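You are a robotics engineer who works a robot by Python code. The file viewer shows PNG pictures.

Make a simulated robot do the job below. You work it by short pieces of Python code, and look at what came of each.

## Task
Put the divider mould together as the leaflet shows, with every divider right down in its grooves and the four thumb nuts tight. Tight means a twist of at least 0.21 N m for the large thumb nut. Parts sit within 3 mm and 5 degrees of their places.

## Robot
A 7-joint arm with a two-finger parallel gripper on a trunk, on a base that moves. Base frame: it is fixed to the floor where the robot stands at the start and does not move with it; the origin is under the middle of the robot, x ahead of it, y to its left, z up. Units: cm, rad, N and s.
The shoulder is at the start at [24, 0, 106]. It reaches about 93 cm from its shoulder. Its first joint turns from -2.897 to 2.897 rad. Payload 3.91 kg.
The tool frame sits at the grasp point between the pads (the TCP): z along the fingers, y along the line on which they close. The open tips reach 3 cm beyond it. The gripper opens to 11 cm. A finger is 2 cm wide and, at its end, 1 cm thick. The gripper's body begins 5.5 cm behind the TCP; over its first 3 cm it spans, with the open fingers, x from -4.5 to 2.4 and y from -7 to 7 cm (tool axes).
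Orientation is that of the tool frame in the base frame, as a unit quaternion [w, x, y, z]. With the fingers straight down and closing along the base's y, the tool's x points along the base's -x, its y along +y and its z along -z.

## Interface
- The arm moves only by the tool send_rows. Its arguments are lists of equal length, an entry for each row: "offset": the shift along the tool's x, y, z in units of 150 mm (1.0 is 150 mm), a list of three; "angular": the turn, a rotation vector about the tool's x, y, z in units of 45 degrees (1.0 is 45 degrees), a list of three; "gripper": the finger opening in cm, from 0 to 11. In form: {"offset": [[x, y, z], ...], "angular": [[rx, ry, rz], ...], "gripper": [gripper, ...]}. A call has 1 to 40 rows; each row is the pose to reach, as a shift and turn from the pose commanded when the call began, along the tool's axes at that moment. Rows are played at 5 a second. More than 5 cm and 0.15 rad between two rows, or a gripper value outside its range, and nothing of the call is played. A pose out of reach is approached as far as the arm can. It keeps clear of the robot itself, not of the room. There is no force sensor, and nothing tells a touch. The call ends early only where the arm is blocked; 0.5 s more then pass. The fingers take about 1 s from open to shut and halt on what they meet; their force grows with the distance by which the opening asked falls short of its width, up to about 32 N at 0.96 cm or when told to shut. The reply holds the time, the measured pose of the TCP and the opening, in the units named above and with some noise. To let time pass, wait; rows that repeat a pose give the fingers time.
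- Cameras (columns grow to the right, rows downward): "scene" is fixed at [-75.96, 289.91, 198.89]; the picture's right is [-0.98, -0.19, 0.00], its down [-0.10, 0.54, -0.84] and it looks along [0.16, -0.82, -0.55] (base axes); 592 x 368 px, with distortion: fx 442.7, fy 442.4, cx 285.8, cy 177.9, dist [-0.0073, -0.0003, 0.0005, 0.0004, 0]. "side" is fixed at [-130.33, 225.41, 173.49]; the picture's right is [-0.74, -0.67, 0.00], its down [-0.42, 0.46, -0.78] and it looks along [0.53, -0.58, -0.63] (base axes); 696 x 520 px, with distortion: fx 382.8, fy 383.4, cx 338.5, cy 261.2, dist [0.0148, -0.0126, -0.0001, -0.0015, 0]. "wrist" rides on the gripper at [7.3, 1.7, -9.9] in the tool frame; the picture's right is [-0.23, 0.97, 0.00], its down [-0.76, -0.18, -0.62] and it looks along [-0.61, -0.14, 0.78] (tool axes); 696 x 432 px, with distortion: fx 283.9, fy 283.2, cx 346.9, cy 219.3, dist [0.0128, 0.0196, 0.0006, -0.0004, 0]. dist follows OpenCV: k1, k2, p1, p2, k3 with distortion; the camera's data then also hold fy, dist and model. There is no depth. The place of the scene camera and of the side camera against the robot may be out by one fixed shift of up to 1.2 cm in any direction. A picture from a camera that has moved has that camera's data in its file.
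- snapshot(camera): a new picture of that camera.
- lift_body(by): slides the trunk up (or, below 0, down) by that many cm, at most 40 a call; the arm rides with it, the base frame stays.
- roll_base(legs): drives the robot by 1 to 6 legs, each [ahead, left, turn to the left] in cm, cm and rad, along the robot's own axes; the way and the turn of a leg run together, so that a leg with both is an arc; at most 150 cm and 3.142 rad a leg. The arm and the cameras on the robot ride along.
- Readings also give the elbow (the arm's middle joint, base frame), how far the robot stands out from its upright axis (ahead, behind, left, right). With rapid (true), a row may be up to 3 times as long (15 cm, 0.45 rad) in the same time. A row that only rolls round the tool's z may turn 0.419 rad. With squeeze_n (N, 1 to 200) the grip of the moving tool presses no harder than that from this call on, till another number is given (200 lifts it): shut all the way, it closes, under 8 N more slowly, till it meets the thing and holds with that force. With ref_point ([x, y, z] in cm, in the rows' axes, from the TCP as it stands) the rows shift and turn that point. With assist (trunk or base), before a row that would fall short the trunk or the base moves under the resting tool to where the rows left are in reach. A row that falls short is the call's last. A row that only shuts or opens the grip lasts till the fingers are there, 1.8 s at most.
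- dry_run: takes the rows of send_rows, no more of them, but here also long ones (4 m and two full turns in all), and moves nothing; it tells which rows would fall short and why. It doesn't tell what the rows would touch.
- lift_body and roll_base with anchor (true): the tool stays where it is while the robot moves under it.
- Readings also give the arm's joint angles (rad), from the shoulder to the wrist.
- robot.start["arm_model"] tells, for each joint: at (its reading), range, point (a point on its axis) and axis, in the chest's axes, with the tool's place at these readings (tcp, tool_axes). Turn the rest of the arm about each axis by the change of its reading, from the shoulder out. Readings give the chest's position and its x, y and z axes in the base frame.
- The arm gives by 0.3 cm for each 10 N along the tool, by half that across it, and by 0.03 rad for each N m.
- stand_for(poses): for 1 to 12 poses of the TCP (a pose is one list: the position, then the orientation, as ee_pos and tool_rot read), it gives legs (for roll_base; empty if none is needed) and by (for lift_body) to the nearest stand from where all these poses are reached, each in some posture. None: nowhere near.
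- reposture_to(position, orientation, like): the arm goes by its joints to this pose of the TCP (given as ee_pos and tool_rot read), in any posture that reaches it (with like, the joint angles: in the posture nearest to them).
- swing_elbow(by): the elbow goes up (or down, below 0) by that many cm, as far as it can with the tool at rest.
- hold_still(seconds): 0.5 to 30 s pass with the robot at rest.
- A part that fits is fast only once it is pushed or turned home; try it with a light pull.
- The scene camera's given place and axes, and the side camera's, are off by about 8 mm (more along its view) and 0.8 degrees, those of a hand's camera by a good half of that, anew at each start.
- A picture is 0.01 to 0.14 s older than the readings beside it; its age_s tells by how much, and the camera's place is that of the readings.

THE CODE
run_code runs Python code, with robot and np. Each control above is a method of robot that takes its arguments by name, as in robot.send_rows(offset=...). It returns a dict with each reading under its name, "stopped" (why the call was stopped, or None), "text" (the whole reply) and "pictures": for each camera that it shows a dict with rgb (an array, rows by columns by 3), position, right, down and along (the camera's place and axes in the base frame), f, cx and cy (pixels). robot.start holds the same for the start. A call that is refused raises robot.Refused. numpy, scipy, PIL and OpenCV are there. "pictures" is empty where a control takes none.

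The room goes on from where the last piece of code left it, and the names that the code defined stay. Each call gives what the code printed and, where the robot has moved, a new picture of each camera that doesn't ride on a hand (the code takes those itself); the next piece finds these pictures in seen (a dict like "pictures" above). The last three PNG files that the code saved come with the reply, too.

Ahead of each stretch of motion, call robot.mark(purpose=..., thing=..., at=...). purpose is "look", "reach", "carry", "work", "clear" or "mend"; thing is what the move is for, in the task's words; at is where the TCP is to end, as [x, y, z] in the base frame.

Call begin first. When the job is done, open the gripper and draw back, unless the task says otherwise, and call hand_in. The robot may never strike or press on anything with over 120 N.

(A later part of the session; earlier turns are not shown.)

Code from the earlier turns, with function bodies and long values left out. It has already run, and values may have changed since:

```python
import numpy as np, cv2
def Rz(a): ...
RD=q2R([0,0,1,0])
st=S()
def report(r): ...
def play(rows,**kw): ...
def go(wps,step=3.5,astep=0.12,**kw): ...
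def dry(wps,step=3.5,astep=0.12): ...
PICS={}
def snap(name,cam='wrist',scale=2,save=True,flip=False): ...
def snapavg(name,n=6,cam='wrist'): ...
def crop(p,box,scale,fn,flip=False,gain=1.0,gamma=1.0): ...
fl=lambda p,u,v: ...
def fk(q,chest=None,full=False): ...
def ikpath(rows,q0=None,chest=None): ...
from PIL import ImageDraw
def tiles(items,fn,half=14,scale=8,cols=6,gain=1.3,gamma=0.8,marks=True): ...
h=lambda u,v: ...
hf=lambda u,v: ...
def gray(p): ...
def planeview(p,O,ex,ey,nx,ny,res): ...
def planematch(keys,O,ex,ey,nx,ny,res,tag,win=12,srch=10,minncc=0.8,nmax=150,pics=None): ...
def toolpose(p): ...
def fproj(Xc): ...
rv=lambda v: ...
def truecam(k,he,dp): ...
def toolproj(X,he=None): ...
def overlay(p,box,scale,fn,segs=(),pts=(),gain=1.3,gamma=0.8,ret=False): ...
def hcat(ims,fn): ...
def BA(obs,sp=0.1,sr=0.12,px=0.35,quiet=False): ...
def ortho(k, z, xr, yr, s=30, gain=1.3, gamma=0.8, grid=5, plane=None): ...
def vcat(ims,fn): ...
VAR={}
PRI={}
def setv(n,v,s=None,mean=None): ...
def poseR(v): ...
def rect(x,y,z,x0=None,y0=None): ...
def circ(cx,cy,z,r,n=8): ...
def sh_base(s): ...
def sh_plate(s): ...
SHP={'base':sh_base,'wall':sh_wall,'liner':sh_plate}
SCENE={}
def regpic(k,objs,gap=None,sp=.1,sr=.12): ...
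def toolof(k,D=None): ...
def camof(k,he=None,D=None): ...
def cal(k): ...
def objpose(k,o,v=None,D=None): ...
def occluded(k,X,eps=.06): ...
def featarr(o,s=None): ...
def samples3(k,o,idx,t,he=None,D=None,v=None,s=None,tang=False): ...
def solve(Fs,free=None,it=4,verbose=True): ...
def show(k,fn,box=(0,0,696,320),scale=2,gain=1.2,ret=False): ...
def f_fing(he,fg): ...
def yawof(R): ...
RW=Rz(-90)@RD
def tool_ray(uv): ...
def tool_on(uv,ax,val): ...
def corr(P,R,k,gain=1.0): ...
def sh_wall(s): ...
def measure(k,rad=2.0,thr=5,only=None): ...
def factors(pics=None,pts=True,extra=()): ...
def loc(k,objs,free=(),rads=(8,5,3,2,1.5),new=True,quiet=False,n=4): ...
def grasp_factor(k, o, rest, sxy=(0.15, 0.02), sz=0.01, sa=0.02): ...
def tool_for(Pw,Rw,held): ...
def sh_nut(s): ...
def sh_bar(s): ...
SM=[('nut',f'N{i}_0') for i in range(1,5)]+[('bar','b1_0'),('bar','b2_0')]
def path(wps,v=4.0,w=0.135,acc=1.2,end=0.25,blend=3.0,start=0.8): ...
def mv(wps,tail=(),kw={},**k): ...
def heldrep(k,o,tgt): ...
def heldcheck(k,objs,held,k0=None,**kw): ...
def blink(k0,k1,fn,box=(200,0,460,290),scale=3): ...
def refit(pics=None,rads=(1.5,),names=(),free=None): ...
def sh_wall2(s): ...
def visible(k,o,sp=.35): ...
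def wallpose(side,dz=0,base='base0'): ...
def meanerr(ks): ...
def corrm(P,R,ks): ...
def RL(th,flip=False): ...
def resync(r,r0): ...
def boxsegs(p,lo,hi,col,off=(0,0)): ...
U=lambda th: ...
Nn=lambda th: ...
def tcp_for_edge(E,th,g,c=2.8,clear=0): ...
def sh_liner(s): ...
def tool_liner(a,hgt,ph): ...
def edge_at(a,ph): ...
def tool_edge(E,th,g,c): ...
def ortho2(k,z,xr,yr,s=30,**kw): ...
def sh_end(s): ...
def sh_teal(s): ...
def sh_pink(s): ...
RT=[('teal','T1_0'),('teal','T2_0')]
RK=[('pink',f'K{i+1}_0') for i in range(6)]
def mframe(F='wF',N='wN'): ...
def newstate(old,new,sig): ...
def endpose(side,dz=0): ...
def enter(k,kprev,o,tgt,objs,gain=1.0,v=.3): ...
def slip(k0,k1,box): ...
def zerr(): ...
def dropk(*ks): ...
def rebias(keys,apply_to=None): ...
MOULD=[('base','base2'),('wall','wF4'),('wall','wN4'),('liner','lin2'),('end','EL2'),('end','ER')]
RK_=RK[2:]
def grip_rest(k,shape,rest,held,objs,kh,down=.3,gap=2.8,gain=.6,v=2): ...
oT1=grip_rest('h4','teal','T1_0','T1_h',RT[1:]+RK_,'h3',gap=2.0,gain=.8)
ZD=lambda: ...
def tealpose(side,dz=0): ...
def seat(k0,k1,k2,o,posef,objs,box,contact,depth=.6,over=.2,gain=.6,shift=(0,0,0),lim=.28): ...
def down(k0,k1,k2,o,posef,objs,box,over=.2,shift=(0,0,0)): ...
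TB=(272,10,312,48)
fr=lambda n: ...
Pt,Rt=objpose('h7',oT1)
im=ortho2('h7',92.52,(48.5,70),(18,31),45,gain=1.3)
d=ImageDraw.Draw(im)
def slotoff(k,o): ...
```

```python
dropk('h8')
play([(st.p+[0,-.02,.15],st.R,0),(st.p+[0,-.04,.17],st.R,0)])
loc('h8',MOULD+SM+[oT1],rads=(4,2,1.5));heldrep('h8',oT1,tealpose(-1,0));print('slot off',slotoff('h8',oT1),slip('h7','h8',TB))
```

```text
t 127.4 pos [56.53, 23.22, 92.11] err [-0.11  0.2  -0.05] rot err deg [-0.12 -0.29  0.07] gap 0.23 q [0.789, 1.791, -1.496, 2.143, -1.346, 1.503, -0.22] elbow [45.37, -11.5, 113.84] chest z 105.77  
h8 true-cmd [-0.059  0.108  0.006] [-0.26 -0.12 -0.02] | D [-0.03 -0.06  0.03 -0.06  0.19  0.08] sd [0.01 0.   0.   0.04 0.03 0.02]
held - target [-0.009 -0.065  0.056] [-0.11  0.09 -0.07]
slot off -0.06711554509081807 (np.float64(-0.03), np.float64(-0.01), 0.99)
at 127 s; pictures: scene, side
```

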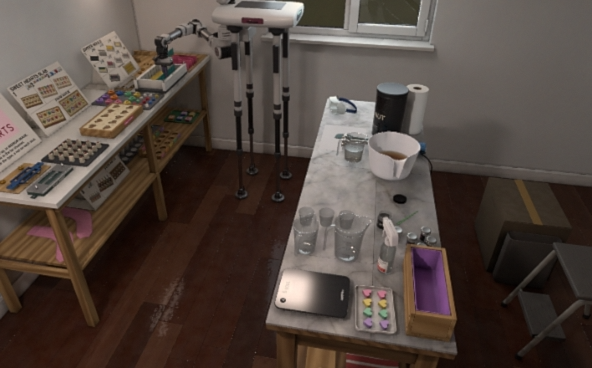

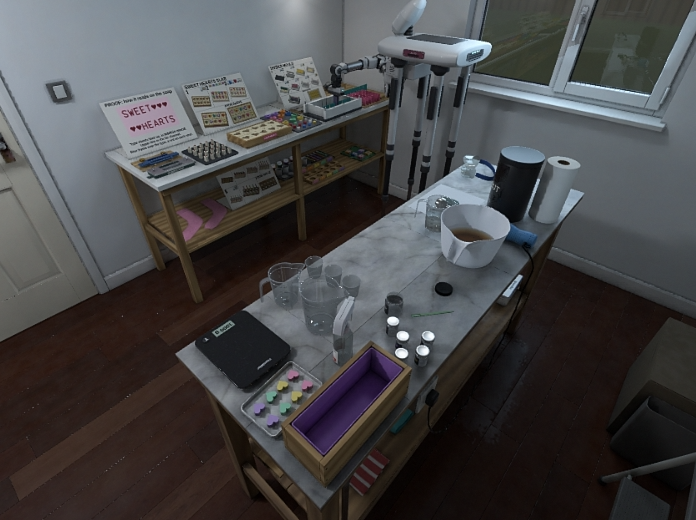

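```python
dropk('h8')
play([(st.p+[0,.055,0],st.R,0)])
loc('h8',MOULD+SM+[oT1],rads=(4,2,1.5));heldrep('h8',oT1,tealpose(-1,0));print('slot off',slotoff('h8',oT1),slip('h7','h8',TB))
```

```text
t 127.9 pos [56.51, 23.25, 92.14] err [-0.13  0.17 -0.02] rot err deg [-0.03 -0.21  0.07] gap 0.23 q [0.789, 1.791, -1.496, 2.143, -1.346, 1.501, -0.22] elbow [45.74, -11.48, 113.77] chest z 105.78  
h8 true-cmd [-0.066  0.044  0.037] [-0.14 -0.1  -0.01] | D [-0.03 -0.1   0.03 -0.04  0.19  0.08] sd [0.01 0.   0.   0.04 0.03 0.02]
held - target [-0.015 -0.074  0.087] [ 0.01  0.11 -0.06]
slot off -0.07651292052713643 (np.float64(-0.09), np.float64(-0.04), 0.99)
at 128 s; pictures: scene, side
```

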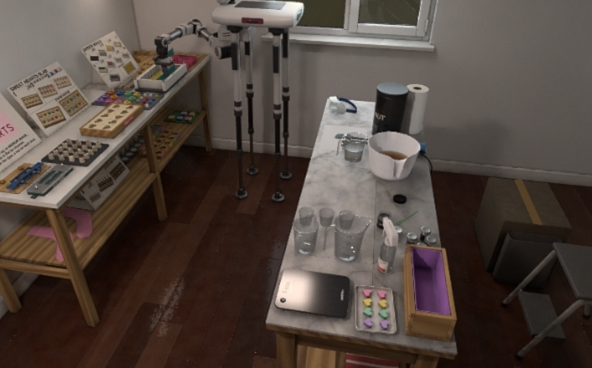

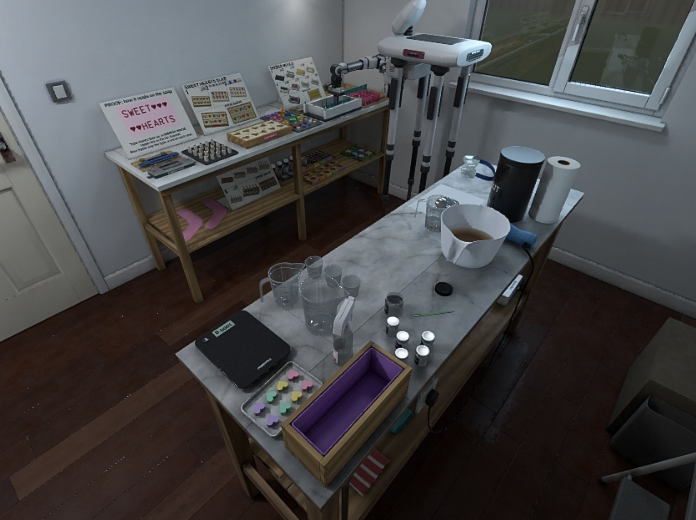

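```python
dropk('h8')
play([(st.p+[0,.05,0],st.R,0)])
loc('h8',MOULD+SM+[oT1],rads=(4,2,1.5));heldrep('h8',oT1,tealpose(-1,0));print('slot off',slotoff('h8',oT1),slip('h7','h8',TB))
```

```text
t 128.5 pos [56.55, 23.26, 92.04] err [-0.09  0.13 -0.12] rot err deg [-0.12 -0.29  0.07] gap 0.23 q [0.785, 1.791, -1.497, 2.143, -1.346, 1.503, -0.218] elbow [45.51, -11.24, 114.04] chest z 105.79  
h8 true-cmd [-0.106  0.094  0.014] [-0.23 -0.11  0.02] | D [-0.04  0.04 -0.01 -0.01  0.2  -0.01] sd [0.01 0.   0.   0.04 0.03 0.02]
held - target [-0.056  0.026  0.065] [-0.08  0.11 -0.03]
slot off 0.02377385552819078 (np.float64(-0.13), np.float64(0.0), 1.0)
at 128 s; pictures: scene, side
```

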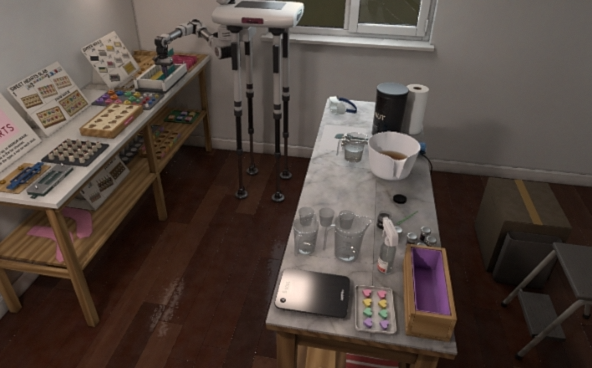

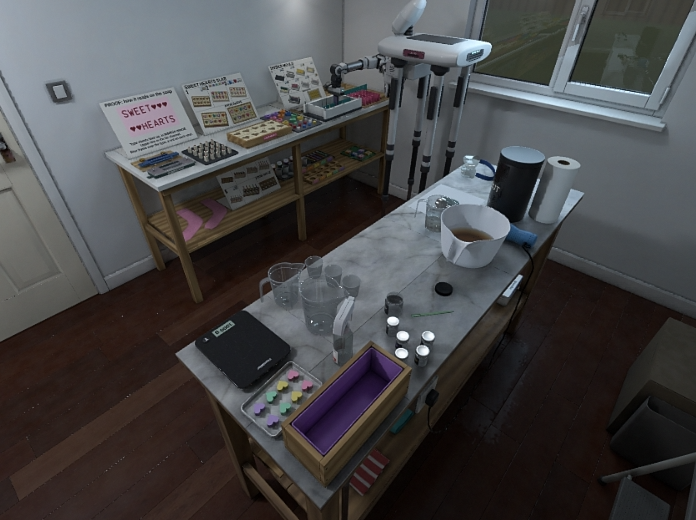

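```python
robot.mark(purpose='clear',thing='first long divider',at=[56.6,23.2,99])
Pt,Rt=objpose('h8',oT1)
play([(st.p,st.R,2.2)])
robot.mark(purpose='reach',thing='second long divider',at=[75.1,-18.1,90.4])
mv([(st.p+[0,0,6.5],None,2.2),([61,14,102],RW,2.2)])
setv('TN',[Pt[0],Pt[1],ZD()+.03,tealpose(-1)[1][1,0]*57.3,0,0],[.1,.1,.1,.3,.1,1])
loc('i1',MOULD+SM+RK+RT[1:]+[('teal','TN')],['TN','ER']);show('i1','c1.png');print('slot off',slotoff('i1',('teal','TN')))
t=VAR['T2_0']
mv([([t[0]-1,t[1]+5,100.5],RW,2.2),([t[0],t[1],94.7],Rz(t[3])@RW,2.2)])
loc('i2',RT[1:]+RK_)
oT2=grip_rest('i3','teal','T2_0','T2_h',RK_,'i2',gap=2.0,gain=.6);show('i3','c2.png')
```

```text
t 129.2 pos [56.56, 23.23, 92.04] err [-0.08  0.1  -0.12] rot err deg [ 0.21 -0.29 -0.01] gap 2.23 q [0.791, 1.787, -1.496, 2.143, -1.344, 1.499, -0.222] elbow [45.5, -11.53, 113.81] chest z 105.78  
t 131.1 pos [60.8, 14.0, 101.99] err [-0.2   0.   -0.01] rot err deg [ 0.41 -0.24  0.  ] gap 2.23 q [0.97, 1.855, -1.304, 1.969, -1.204, 1.688, -0.51] elbow [40.43, -15.48, 116.64] chest z 105.78  
i1 true-cmd [-0.171  0.131  0.028] [ 0.35 -0.06 -0.06] | D [ 0.13  0.11 -0.02 -0.04  0.12 -0.06] sd [0.01 0.01 0.01 0.03 0.02 0.01]
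   TN [56.56  23.273 92.481  0.376 -0.008  0.312] sd [0.018 0.007 0.039 0.123 0.098 0.25 ]
   ER [ 59.631   7.735  92.761 -89.507  -0.165  -0.463] sd [0.022 0.024 0.033 0.173 0.245 0.34 ]
slot off 0.02705321516244652
t 134.2 pos [75.16, -18.3, 94.66] err [ 0.02 -0.19 -0.04] rot err deg [ 0.16 -0.16 -0.03] gap 2.23 q [1.051, 1.695, -1.494, 1.136, -1.489, 1.689, -1.473] elbow [39.26, -18.27, 110.43] chest z 105.78  
i2 true-cmd [-0.079 -0.255  0.029] [ 0.13 -0.09 -0.11] | D [ 0.07 -0.02 -0.01  0.03  0.07  0.12] sd [0.01 0.01 0.01 0.05 0.07 0.02]
t 135.9 pos [75.19, -17.91, 90.34] err [ 0.    0.04 -0.02] rot err deg [ 0.24 -0.05 -0.09] gap 0.28 q [1.063, 1.639, -1.531, 1.176, -1.522, 1.63, -1.454] elbow [38.57, -18.66, 108.28] chest z 105.78  
i3 true-cmd [-0.145 -0.068 -0.05 ] [ 0.01 -0.09  0.  ] held [ 0.065 -0.011  0.368 90.037  0.071 -0.013] sd [0.004 0.006 0.013 0.069 0.063 0.077]
at 136 s; pictures: scene, side, c1.png, c2.png
```

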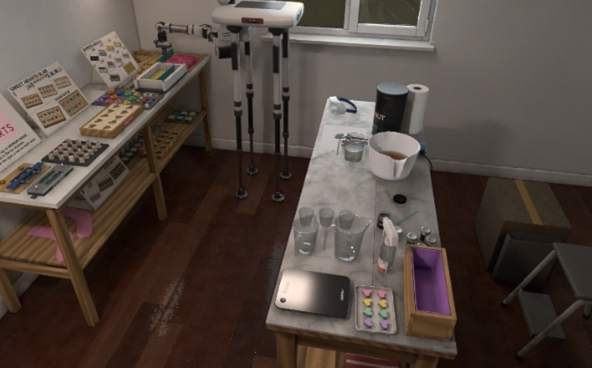

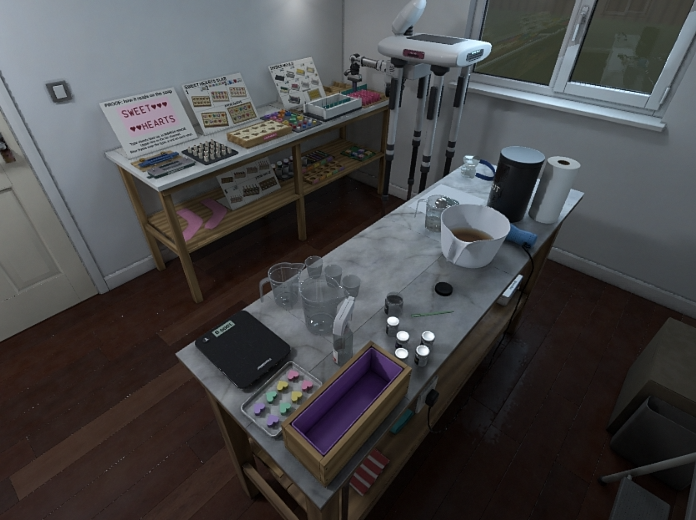

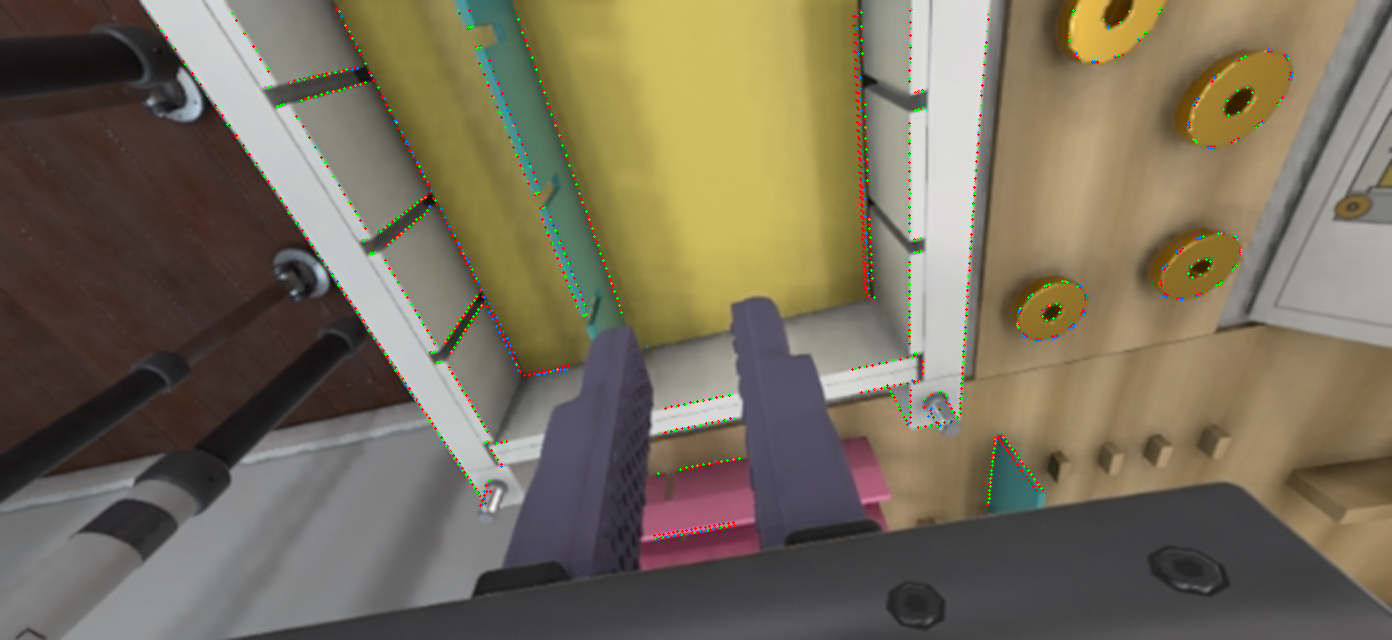

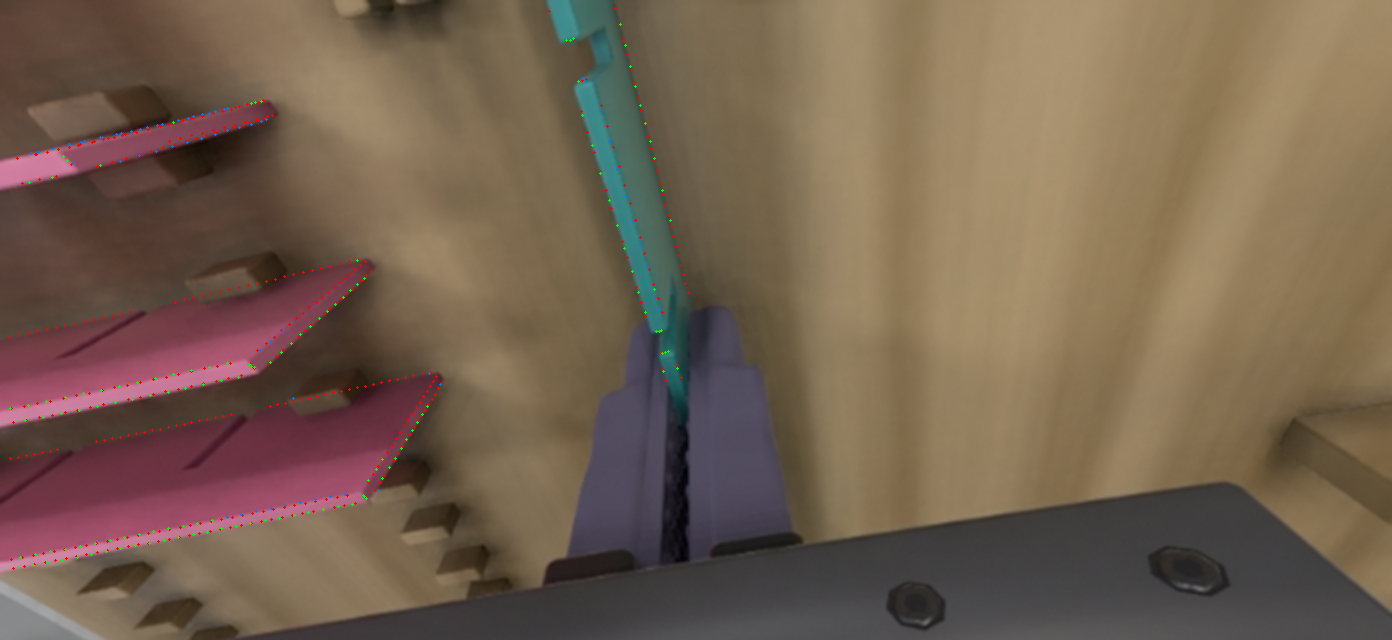

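```python
VAR['ER']=np.array([59.53,7.6,92.56,-89.68,0,0]);PRI['ER']=(VAR['ER'].copy(),np.array([.1,.1,.1,.3,.3,.4]))
dropk('h8');fr=lambda n:n in('wF4','wN4','lin2','ER','EL2','base2','D_h1','D_h2','D_h5','D_h7','D_i1','TN')
refit(pics=['h1','h2','h5','h7','i1'],rads=(3,1.5),free=fr,names=['wF4','wN4','lin2','ER','EL2','TN'])
MOULD.append(('teal','TN'))
robot.mark(purpose='carry',thing='second long divider',at=[62.3,23.3,92.2])
P,R=tool_for(*tealpose(1,5.9),'T2_h');print(P,yawof(R))
mv([(st.p+[0,0,11],None,0,2.5),([P[0]+1,P[1]-4,101.8],R,0),([P[0],P[1],101.2],R,0),(P,R,0,1.5)],blend=2)
loc('i4',MOULD+SM+[oT2]);show('i4','c2.png');heldrep('i4',oT2,tealpose(1,5.9))
```

```text
wF4 [68.999 23.325 92.56   0.317 -0.     0.104] [0.007 0.004 0.004 0.019 0.001 0.053]
wN4 [ 49.825  23.197  92.58  180.392  -0.      0.341] [0.01  0.008 0.005 0.03  0.001 0.067]
lin2 [59.406 23.085 87.374  0.263 -0.    -0.   ] [0.008 0.01  0.001 0.045 0.001 0.001]
ER [ 59.549   7.58   92.537 -89.693  -0.329  -0.515] [0.006 0.01  0.018 0.061 0.112 0.087]
TN [56.567 23.268 92.478  0.374 -0.008  0.317] [0.02  0.009 0.04  0.123 0.098 0.251]
[62.29236893 23.33864138 97.98224879] -89.62813392456104
t 140.3 pos [62.37, 23.55, 97.95] err [ 0.08  0.21 -0.03] rot err deg [ 0.15 -0.09 -0.37] gap 0.23 q [0.712, 1.826, -1.428, 1.909, -1.285, 1.616, -0.347] elbow [47.05, -8.87, 115.48] chest z 106.13  
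i4 true-cmd [0.064 0.144 0.035] [ 0.04  0.11 -0.44] | D [-0.01  0.03 -0.05  0.04  0.23  0.06] sd [0.   0.   0.   0.03 0.02 0.01]
held - target [0.065 0.143 0.035] [ 0.04  0.11 -0.44]
at 140 s; pictures: scene, side, c2.png
```

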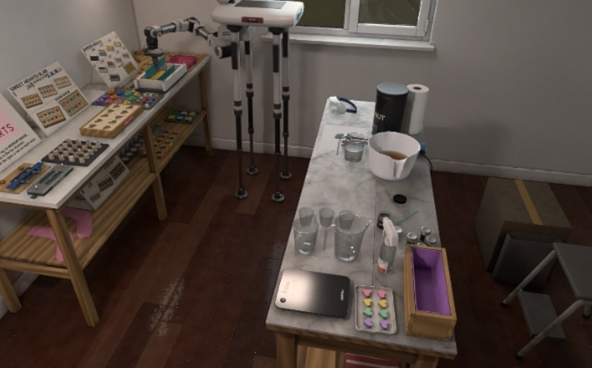

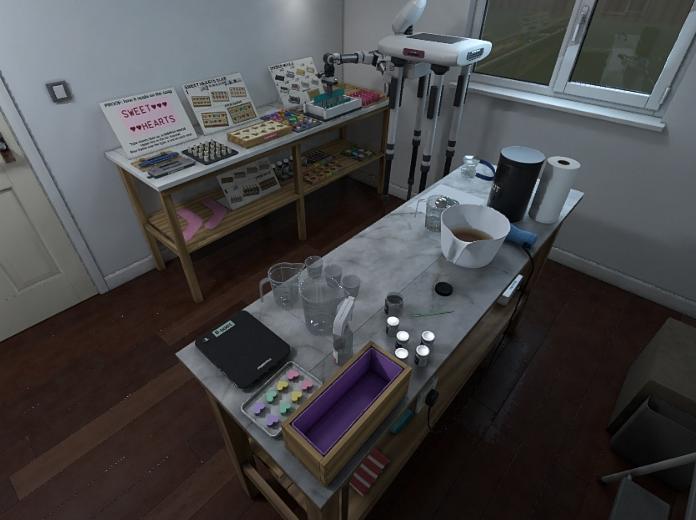

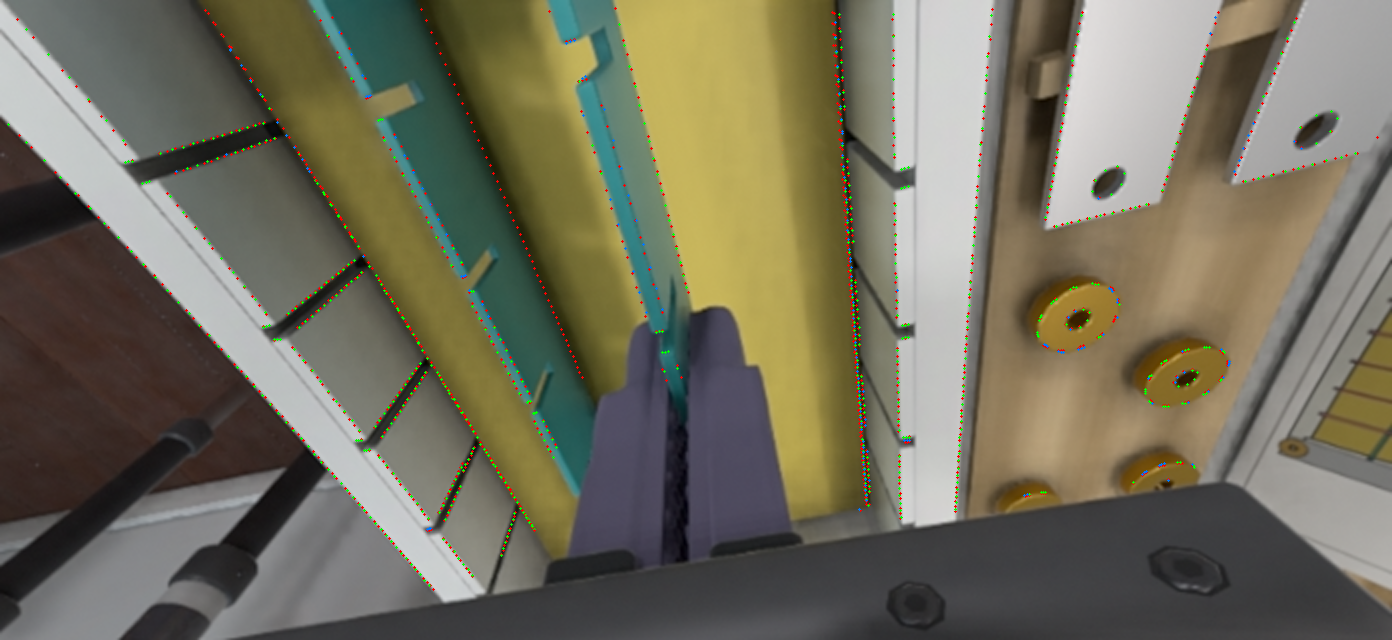

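```python
P,R=corr(*tool_for(*tealpose(1,5.4),'T2_h'),'i4',.6)
mv([(P,R,0)],v=.3,start=.3)
loc('i5',MOULD+SM+[oT2],rads=(4,2,1.5));dp,de=heldrep('i5',oT2,tealpose(1,5.4))
```

```text
t 141.0 pos [62.38, 23.26, 97.38] err [ 0.13  0.01 -0.08] rot err deg [ 0.01 -0.03 -0.15] gap 0.23 q [0.717, 1.819, -1.435, 1.915, -1.293, 1.611, -0.358] elbow [46.73, -9.47, 115.3] chest z 106.13  
i5 true-cmd [0.145 0.034 0.086] [ 0.14  0.17 -0.23] | D [ 0.16  0.    0.01 -0.07  0.22  0.1 ] sd [0.   0.   0.   0.03 0.02 0.01]
held - target [ 0.107 -0.053  0.064] [0.12 0.1  0.03]
at 141 s; pictures: scene, side
```

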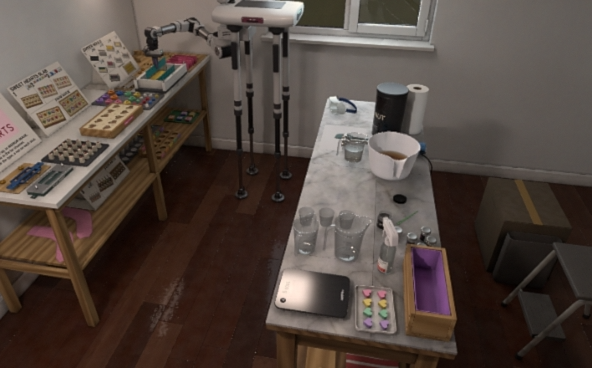

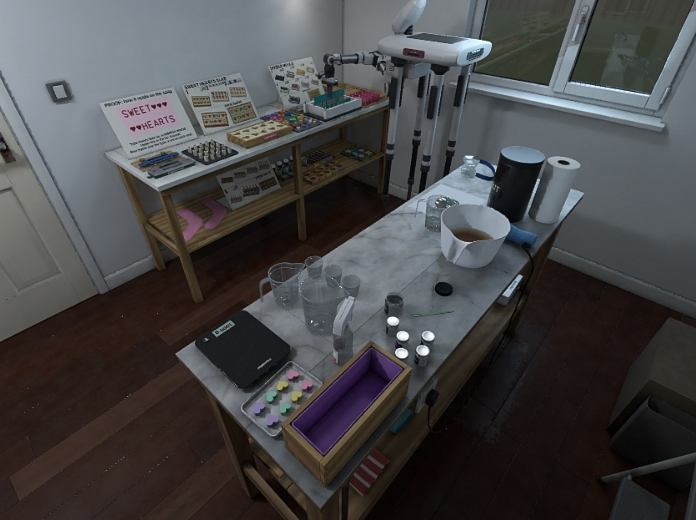

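```python
PICS['i5b']=dict(PICS['i5']);PICS['i5b']['err']=(np.array([.11,.06,.07]),np.array([.08,.13,-.23]))
TB2=(272,14,312,52)
seat('i5b','i6','i7',oT2,lambda dz:tealpose(1,dz),MOULD+SM,TB2,5.18,gain=1,over=.1)
if 'i7' in SCENE:print('slot off',slotoff('i7',oT2),objpose('i7',oT2)[0][0]-VAR['TN'][0])
```

```text
t 141.8 pos [62.27, 23.36, 96.68] err [0.09 0.08 0.09] rot err deg [ 0.15 -0.04 -0.12] gap 0.23 q [0.719, 1.812, -1.447, 1.927, -1.304, 1.599, -0.351] elbow [47.02, -9.3, 115.28] chest z 106.13  
i6 true-cmd [0.038 0.054 0.247] [ 0.29  0.25 -0.2 ] | shift in hand [ 0.01  0.02 -0.01  0.07 -0.28  0.26]
held - target [-0.071 -0.007  0.176] [0.21 0.12 0.03]
slip (np.float64(0.11), np.float64(-0.06), 0.98) z change 0.17 depth in 0.42
t 143.1 pos [62.12, 23.43, 92.09] err [-0.1   0.15  0.27] rot err deg [ 0.17  0.09 -0.1 ] gap 0.23 q [0.714, 1.758, -1.529, 1.957, -1.384, 1.538, -0.335] elbow [47.45, -9.74, 113.22] chest z 106.15  
i7 true-cmd [-0.009  0.126  0.268] [ 0.4   0.28 -0.15] | D [ 0.03 -0.04 -0.12  0.09  0.27 -0.01] sd [0.   0.   0.   0.02 0.01 0.01]
held - target [-0.083  0.067  0.01 ] [0.21 0.09 0.07]
slip (np.float64(-0.33), np.float64(-0.36), 0.54)
slot off 0.06156280933690894 5.63279356049302
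at 143 s; pictures: scene, side, c1.png
```

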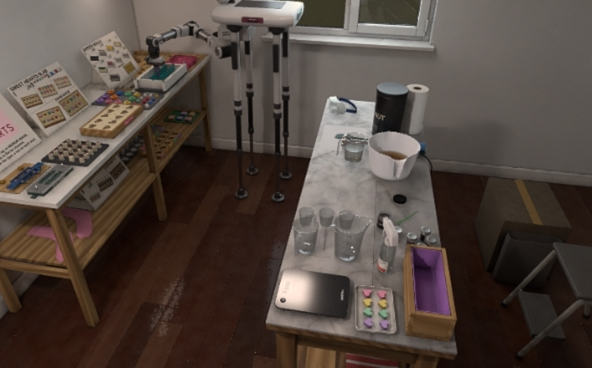

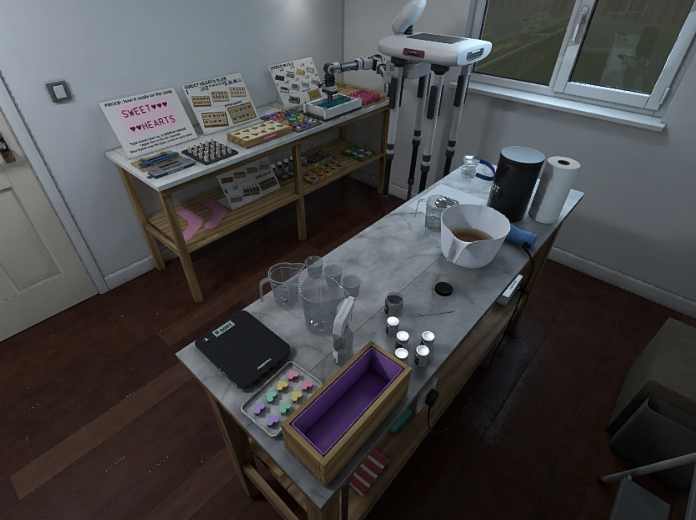

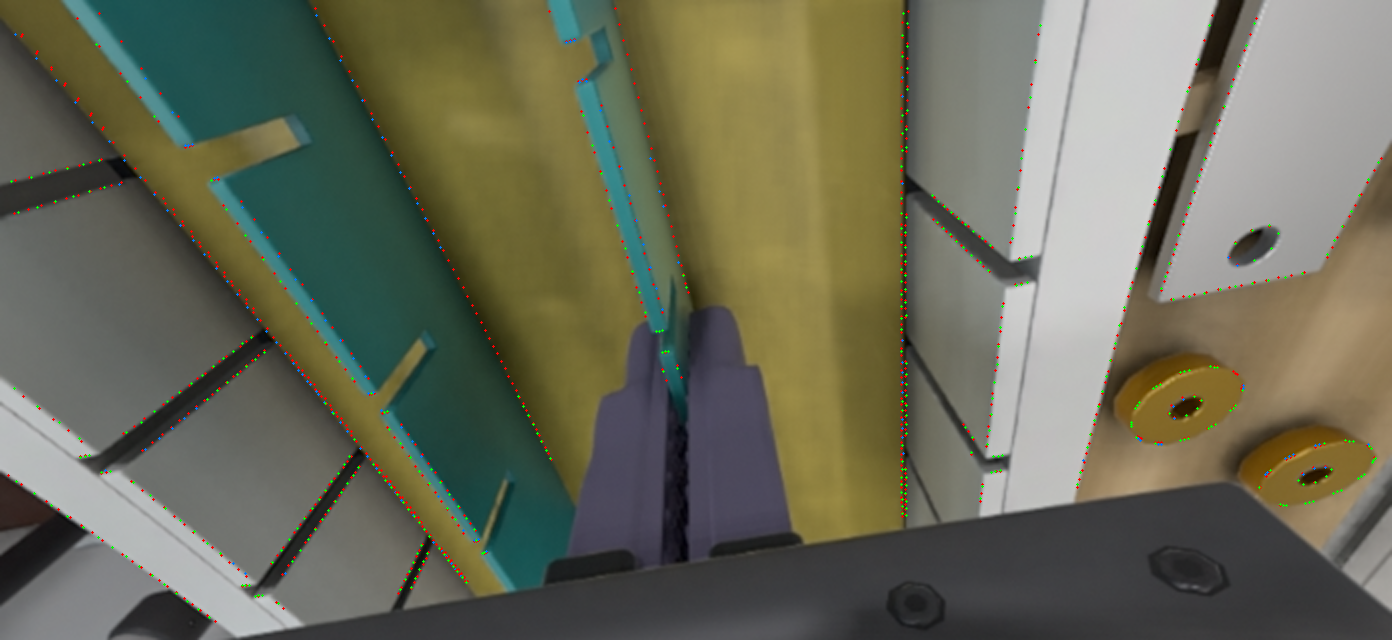

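```python
dropk('i6')
play([(st.p+[0,0,.15],st.R,0),(st.p+[0,0,.25],st.R,0)])
loc('i8',MOULD+SM+[oT2],rads=(4,2,1.5));heldrep('i8',oT2,tealpose(1,0));print('slot off',slotoff('i8',oT2),objpose('i8',oT2)[0][0]-VAR['TN'][0])
```

```text
t 143.7 pos [62.12, 23.44, 92.09] err [-0.1   0.16  0.02] rot err deg [ 0.17  0.09 -0.1 ] gap 0.23 q [0.714, 1.758, -1.529, 1.957, -1.384, 1.538, -0.335] elbow [47.45, -9.74, 113.22] chest z 106.13  
i8 true-cmd [-0.009  0.121  0.022] [ 0.38  0.23 -0.17] | D [ 0.03 -0.04 -0.12  0.07  0.22 -0.01] sd [0.   0.   0.   0.02 0.01 0.01]
held - target [-0.083  0.063  0.013] [0.19 0.05 0.05]
slot off 0.05712255757014972 5.632364307914727
at 144 s; pictures: scene, side
```

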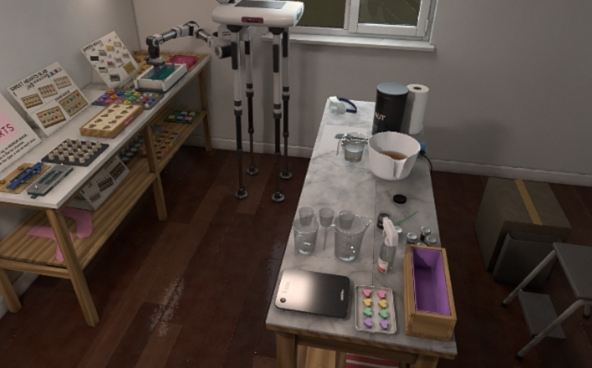

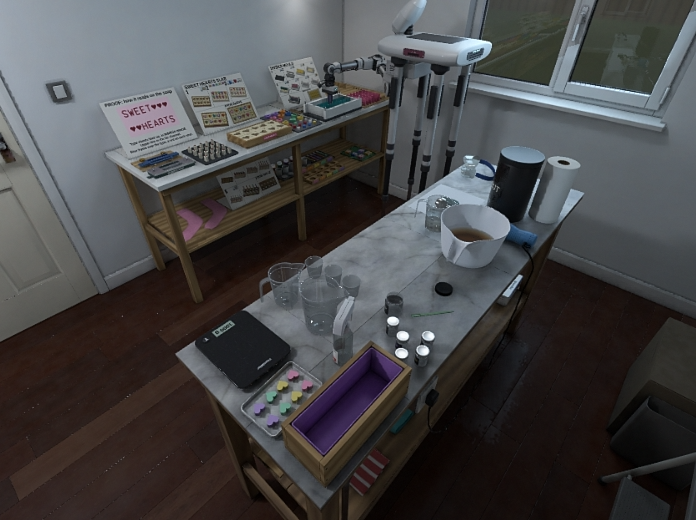

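```python
dropk('i8')
play([(st.p+[.04,-.03,.1],st.R,0)])
loc('i8',MOULD+SM+[oT2],rads=(4,2,1.5));heldrep('i8',oT2,tealpose(1,0));print('slot off',slotoff('i8',oT2),objpose('i8',oT2)[0][0]-VAR['TN'][0])
```

```text
t 144.2 pos [62.37, 23.45, 92.07] err [ 0.11  0.2  -0.1 ] rot err deg [ 0.25  0.18 -0.1 ] gap 0.23 q [0.712, 1.759, -1.529, 1.951, -1.381, 1.539, -0.337] elbow [47.32, -9.6, 113.22] chest z 106.13  
i8 true-cmd [ 0.009  0.159 -0.05 ] [ 0.38  0.32 -0.22] | D [ 0.04 -0.01 -0.1   0.1   0.2  -0.07] sd [0.   0.   0.   0.02 0.01 0.01]
held - target [-0.025  0.071  0.041] [ 0.2   0.13 -0.  ]
slot off 0.06472919435796953 5.690840435197167
at 144 s; pictures: scene, side
```

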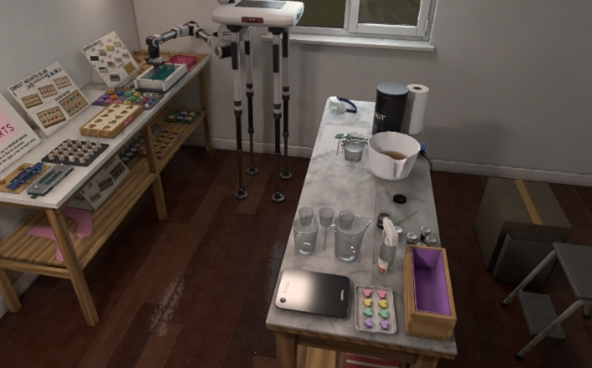

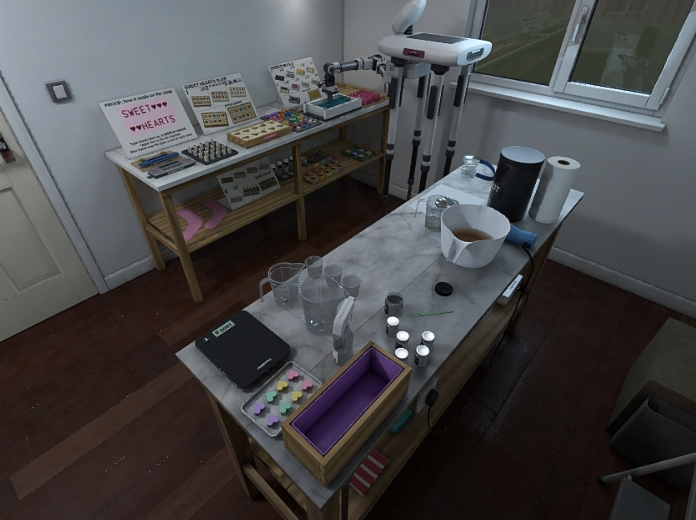

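```python
def sh_pink(s):
    t,hl,H,gy,gw,gd=s;F=[]
    for i in(-1,1):
        F.append(((i*t,-hl,0),(i*t,hl,0),0,0))
        for a,b in((-hl,-gy-.3),(-gy+.3,gy-.3),(gy+.3,hl)):F.append(((i*t,a,-H),(i*t,b,-H),0,0))
        for j in(-1,1):F.append(((i*t,j*hl,0),(i*t,j*hl,-H),0,0))
    for j in(-1,1):F.append(((-t*.6,j*hl,0),(t*.6,j*hl,0),0,3))
    return F,[((-t,-hl,-H),(t,hl,0))]
SHP['pink']=sh_pink
robot.mark(purpose='clear',thing='second long divider',at=[62.3,23.3,99])
Pt,Rt=objpose('i8',oT2)
play([(st.p,st.R,2.2)])
setv('TF',[Pt[0],Pt[1],VAR['TN'][2],tealpose(1)[1][1,0]*57.3,0,0],[.08,.08,.05,.2,.1,1]);MOULD.append(('teal','TF'))
robot.mark(purpose='reach',thing='cross divider 1',at=[58.85,-18.1,90.4])
RP=Rz(-179.9)@RD
mv([(st.p+[0,0,6.5],None,2.2),([62,16,103],Rz(-150)@RD,2.0)])
loc('j1',MOULD+RK,['TF','TN']);show('j1','c1.png');print([slotoff('j1',('teal',n)) for n in('TN','TF')])
w=VAR['K6_0'];mv([([w[0],w[1]+4,100],RP,2),([w[0],w[1],94.7],RP,2)])
loc('j2',RK);show('j2','c2.png')
```

```text
t 145.0 pos [62.38, 23.45, 92.08] err [ 0.12  0.2  -0.09] rot err deg [ 0.09  0.18 -0.1 ] gap 2.24 q [0.712, 1.759, -1.529, 1.951, -1.381, 1.539, -0.337] elbow [47.32, -9.6, 113.22] chest z 106.13  
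t 147.9 pos [61.92, 16.23, 102.89] err [-0.08  0.23 -0.11] rot err deg [ 0.06 -0.22 -0.09] gap 2.06 q [0.923, 1.967, -1.372, 1.911, -1.134, 1.611, 0.518] elbow [41.17, -13.6, 120.02] chest z 105.79  
j1 true-cmd [ 0.013  0.052 -0.037] [ 0.09 -0.02  0.25] | D [-0.03  0.05  0.11  0.03  0.2   0.52] sd [0.01 0.01 0.01 0.01 0.04 0.01]
   TF [62.287 23.34  92.494  0.506 -0.004  0.209] sd [0.007 0.007 0.015 0.034 0.073 0.209]
   TN [56.553 23.287 92.501  0.448 -0.02   0.494] sd [0.014 0.01  0.021 0.059 0.079 0.268]
[np.float64(0.045090638508863634), np.float64(0.059624684979585396)]
t 150.9 pos [58.83, -18.25, 94.78] err [-0.03 -0.11  0.08] rot err deg [0.46 0.   0.01] gap 2.06 q [1.536, 1.78, -1.497, 1.78, -1.346, 1.595, 0.255] elbow [23.11, -24.3, 113.63] chest z 105.78  
j2 true-cmd [-0.042 -0.115  0.197] [0.37 0.12 0.06] | D [ 0.09  0.05 -0.05 -0.01  0.12  0.19] sd [0.02 0.01 0.01 0.05 0.07 0.05]
at 151 s; pictures: scene, side, c1.png, c2.png
```

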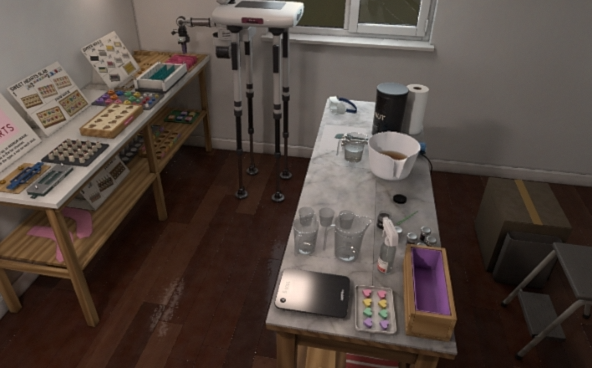

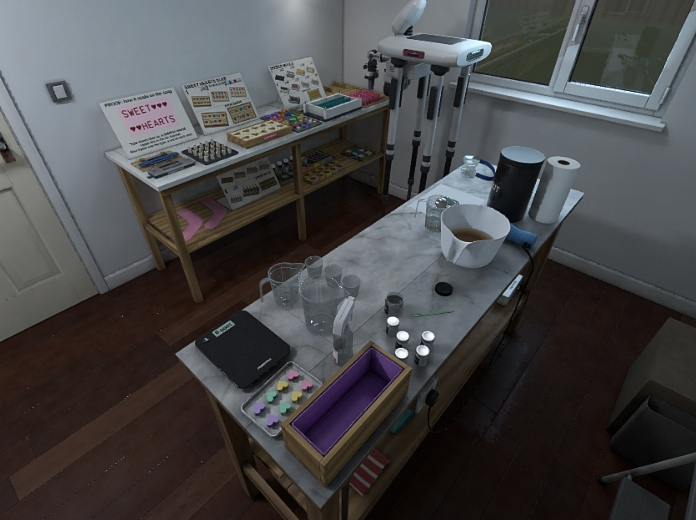

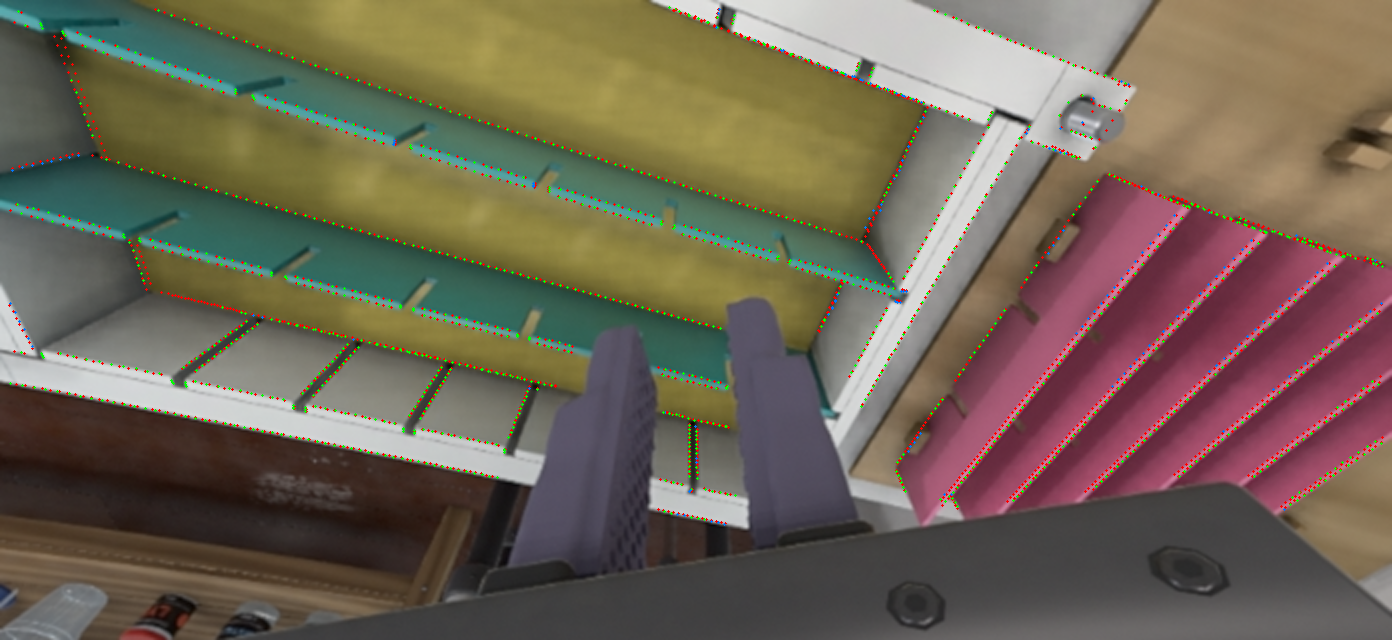

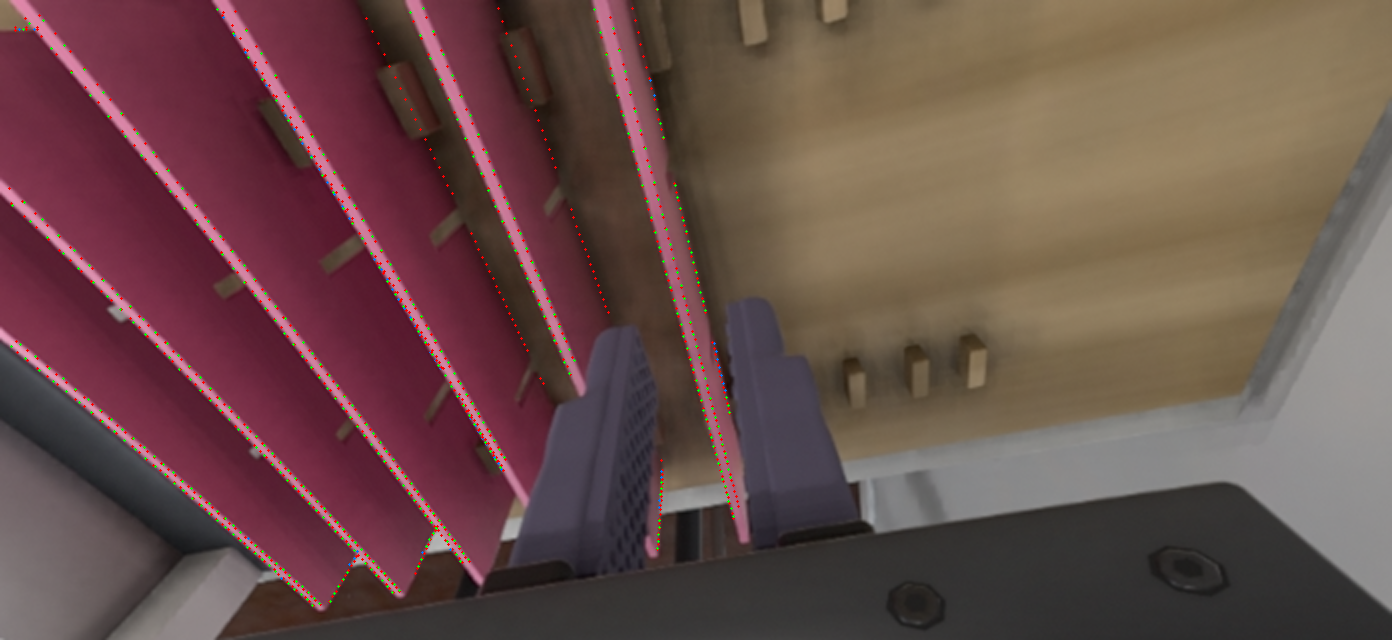

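```python
def sh_pink(s):
    t,hl,H,gy,gw,gd=s;F=[]
    for i in(-1,1):
        F.append(((i*t,-hl,0),(i*t,hl,0),0,0))
        for a,b in((-hl,-gy-.3),(-gy+.3,gy-.3),(gy+.3,hl)):F.append(((i*t,a,-H),(i*t,b,-H),0,0))
        for j in(-1,1):
            F.append(((i*t,j*hl,0),(i*t,j*hl,-H),0,0))
            for q in(-1,1):F.append(((i*t,j*gy+q*gw,-H+.1),(i*t,j*gy+q*gw,-H+gd-.1),0,0))
    for j in(-1,1):F.append(((-t*.6,j*hl,0),(t*.6,j*hl,0),0,3))
    return F,[((-t,-hl,-H+gd),(t,hl,0)),((-t,-hl,-H),(t,-gy-gw,0)),((-t,-gy+gw,-H),(t,gy-gw,0)),((-t,gy+gw,-H),(t,hl,0))]
SHP['pink']=sh_pink;PRI['S_pink']=(np.array([.15,8.91,5.05,2.845,.22,2.55]),np.array([.005,.05,.05,.02,.02,.01]));VAR['S_pink'][5]=2.55
ks=[k for k in SCENE if any(o[0]=='pink' for o in SCENE[k])];print(ks)
fr=lambda n:n=='S_pink' or n[0]=='K' or n[2:] in('f2','f3','g2','g3','j2','h3','h4','i2','i3')
refit(pics=ks,rads=(2,1.5),free=fr,names=['S_pink']+[o[1] for o in RK])
loc('j2',RK,new=False,rads=(1.5,))
oK=grip_rest('j3','pink','K6_0','K6_h',RK[:5],'j2',gap=1.8,gain=.6);show('j3','c1.png');overlay(PICS['j3'],(280,0,380,220),5,'c2.png',gain=1.5)
```

```text
['w0', 'a1', 'b1', 'b2', 'c1', 'c2', 'c3', 'd2', 'e1', 'e8', 'f1', 'f2', 'f3', 'g2', 'g3', 'g4', 'h1', 'h2', 'h3', 'h4', 'i1', 'i2', 'i3', 'j1', 'j2']
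S_pink [0.148 8.906 4.984 2.837 0.229 2.55 ] [0.001 0.002 0.007 0.003 0.002 0.01 ]
K1_0 [58.821 -1.155 90.677 90.121  0.002  0.248] [0.003 0.004 0.004 0.029 0.018 0.081]
K2_0 [58.826 -4.553 90.683 90.112  0.001  0.374] [0.003 0.004 0.004 0.03  0.017 0.084]
K3_0 [58.833 -7.955 90.69  90.151  0.002 -0.722] [0.003 0.004 0.003 0.033 0.017 0.096]
K4_0 [ 58.831 -11.35   90.691  90.068  -0.009  -0.007] [0.003 0.003 0.003 0.018 0.016 0.033]
K5_0 [ 58.834 -14.755  90.694  90.178  -0.002   0.314] [0.003 0.003 0.003 0.022 0.017 0.055]
K6_0 [ 58.84  -18.145  90.691  90.146   0.007   0.227] [0.004 0.003 0.003 0.022 0.017 0.063]
j2 true-cmd [-0.068 -0.117  0.23 ] [0.27 0.02 0.  ] | D [ 0.07  0.05 -0.02 -0.12  0.02  0.13] sd [0.02 0.   0.01 0.04 0.06 0.04]
t 152.5 pos [58.81, -18.0, 90.19] err [-0.07  0.07 -0.06] rot err deg [-0.07 -0.1   0.09] gap 0.23 q [1.534, 1.731, -1.571, 1.817, -1.421, 1.532, 0.279] elbow [23.05, -24.93, 111.48] chest z 105.78  
j3 true-cmd [-0.145  0.018  0.041] [-0.06 -0.   -0.1 ] held [ -0.097  -0.007   0.397 -89.978   0.015  -0.059] sd [0.021 0.006 0.019 0.065 0.072 0.067]
at 153 s; pictures: scene, side, c1.png, c2.png
```

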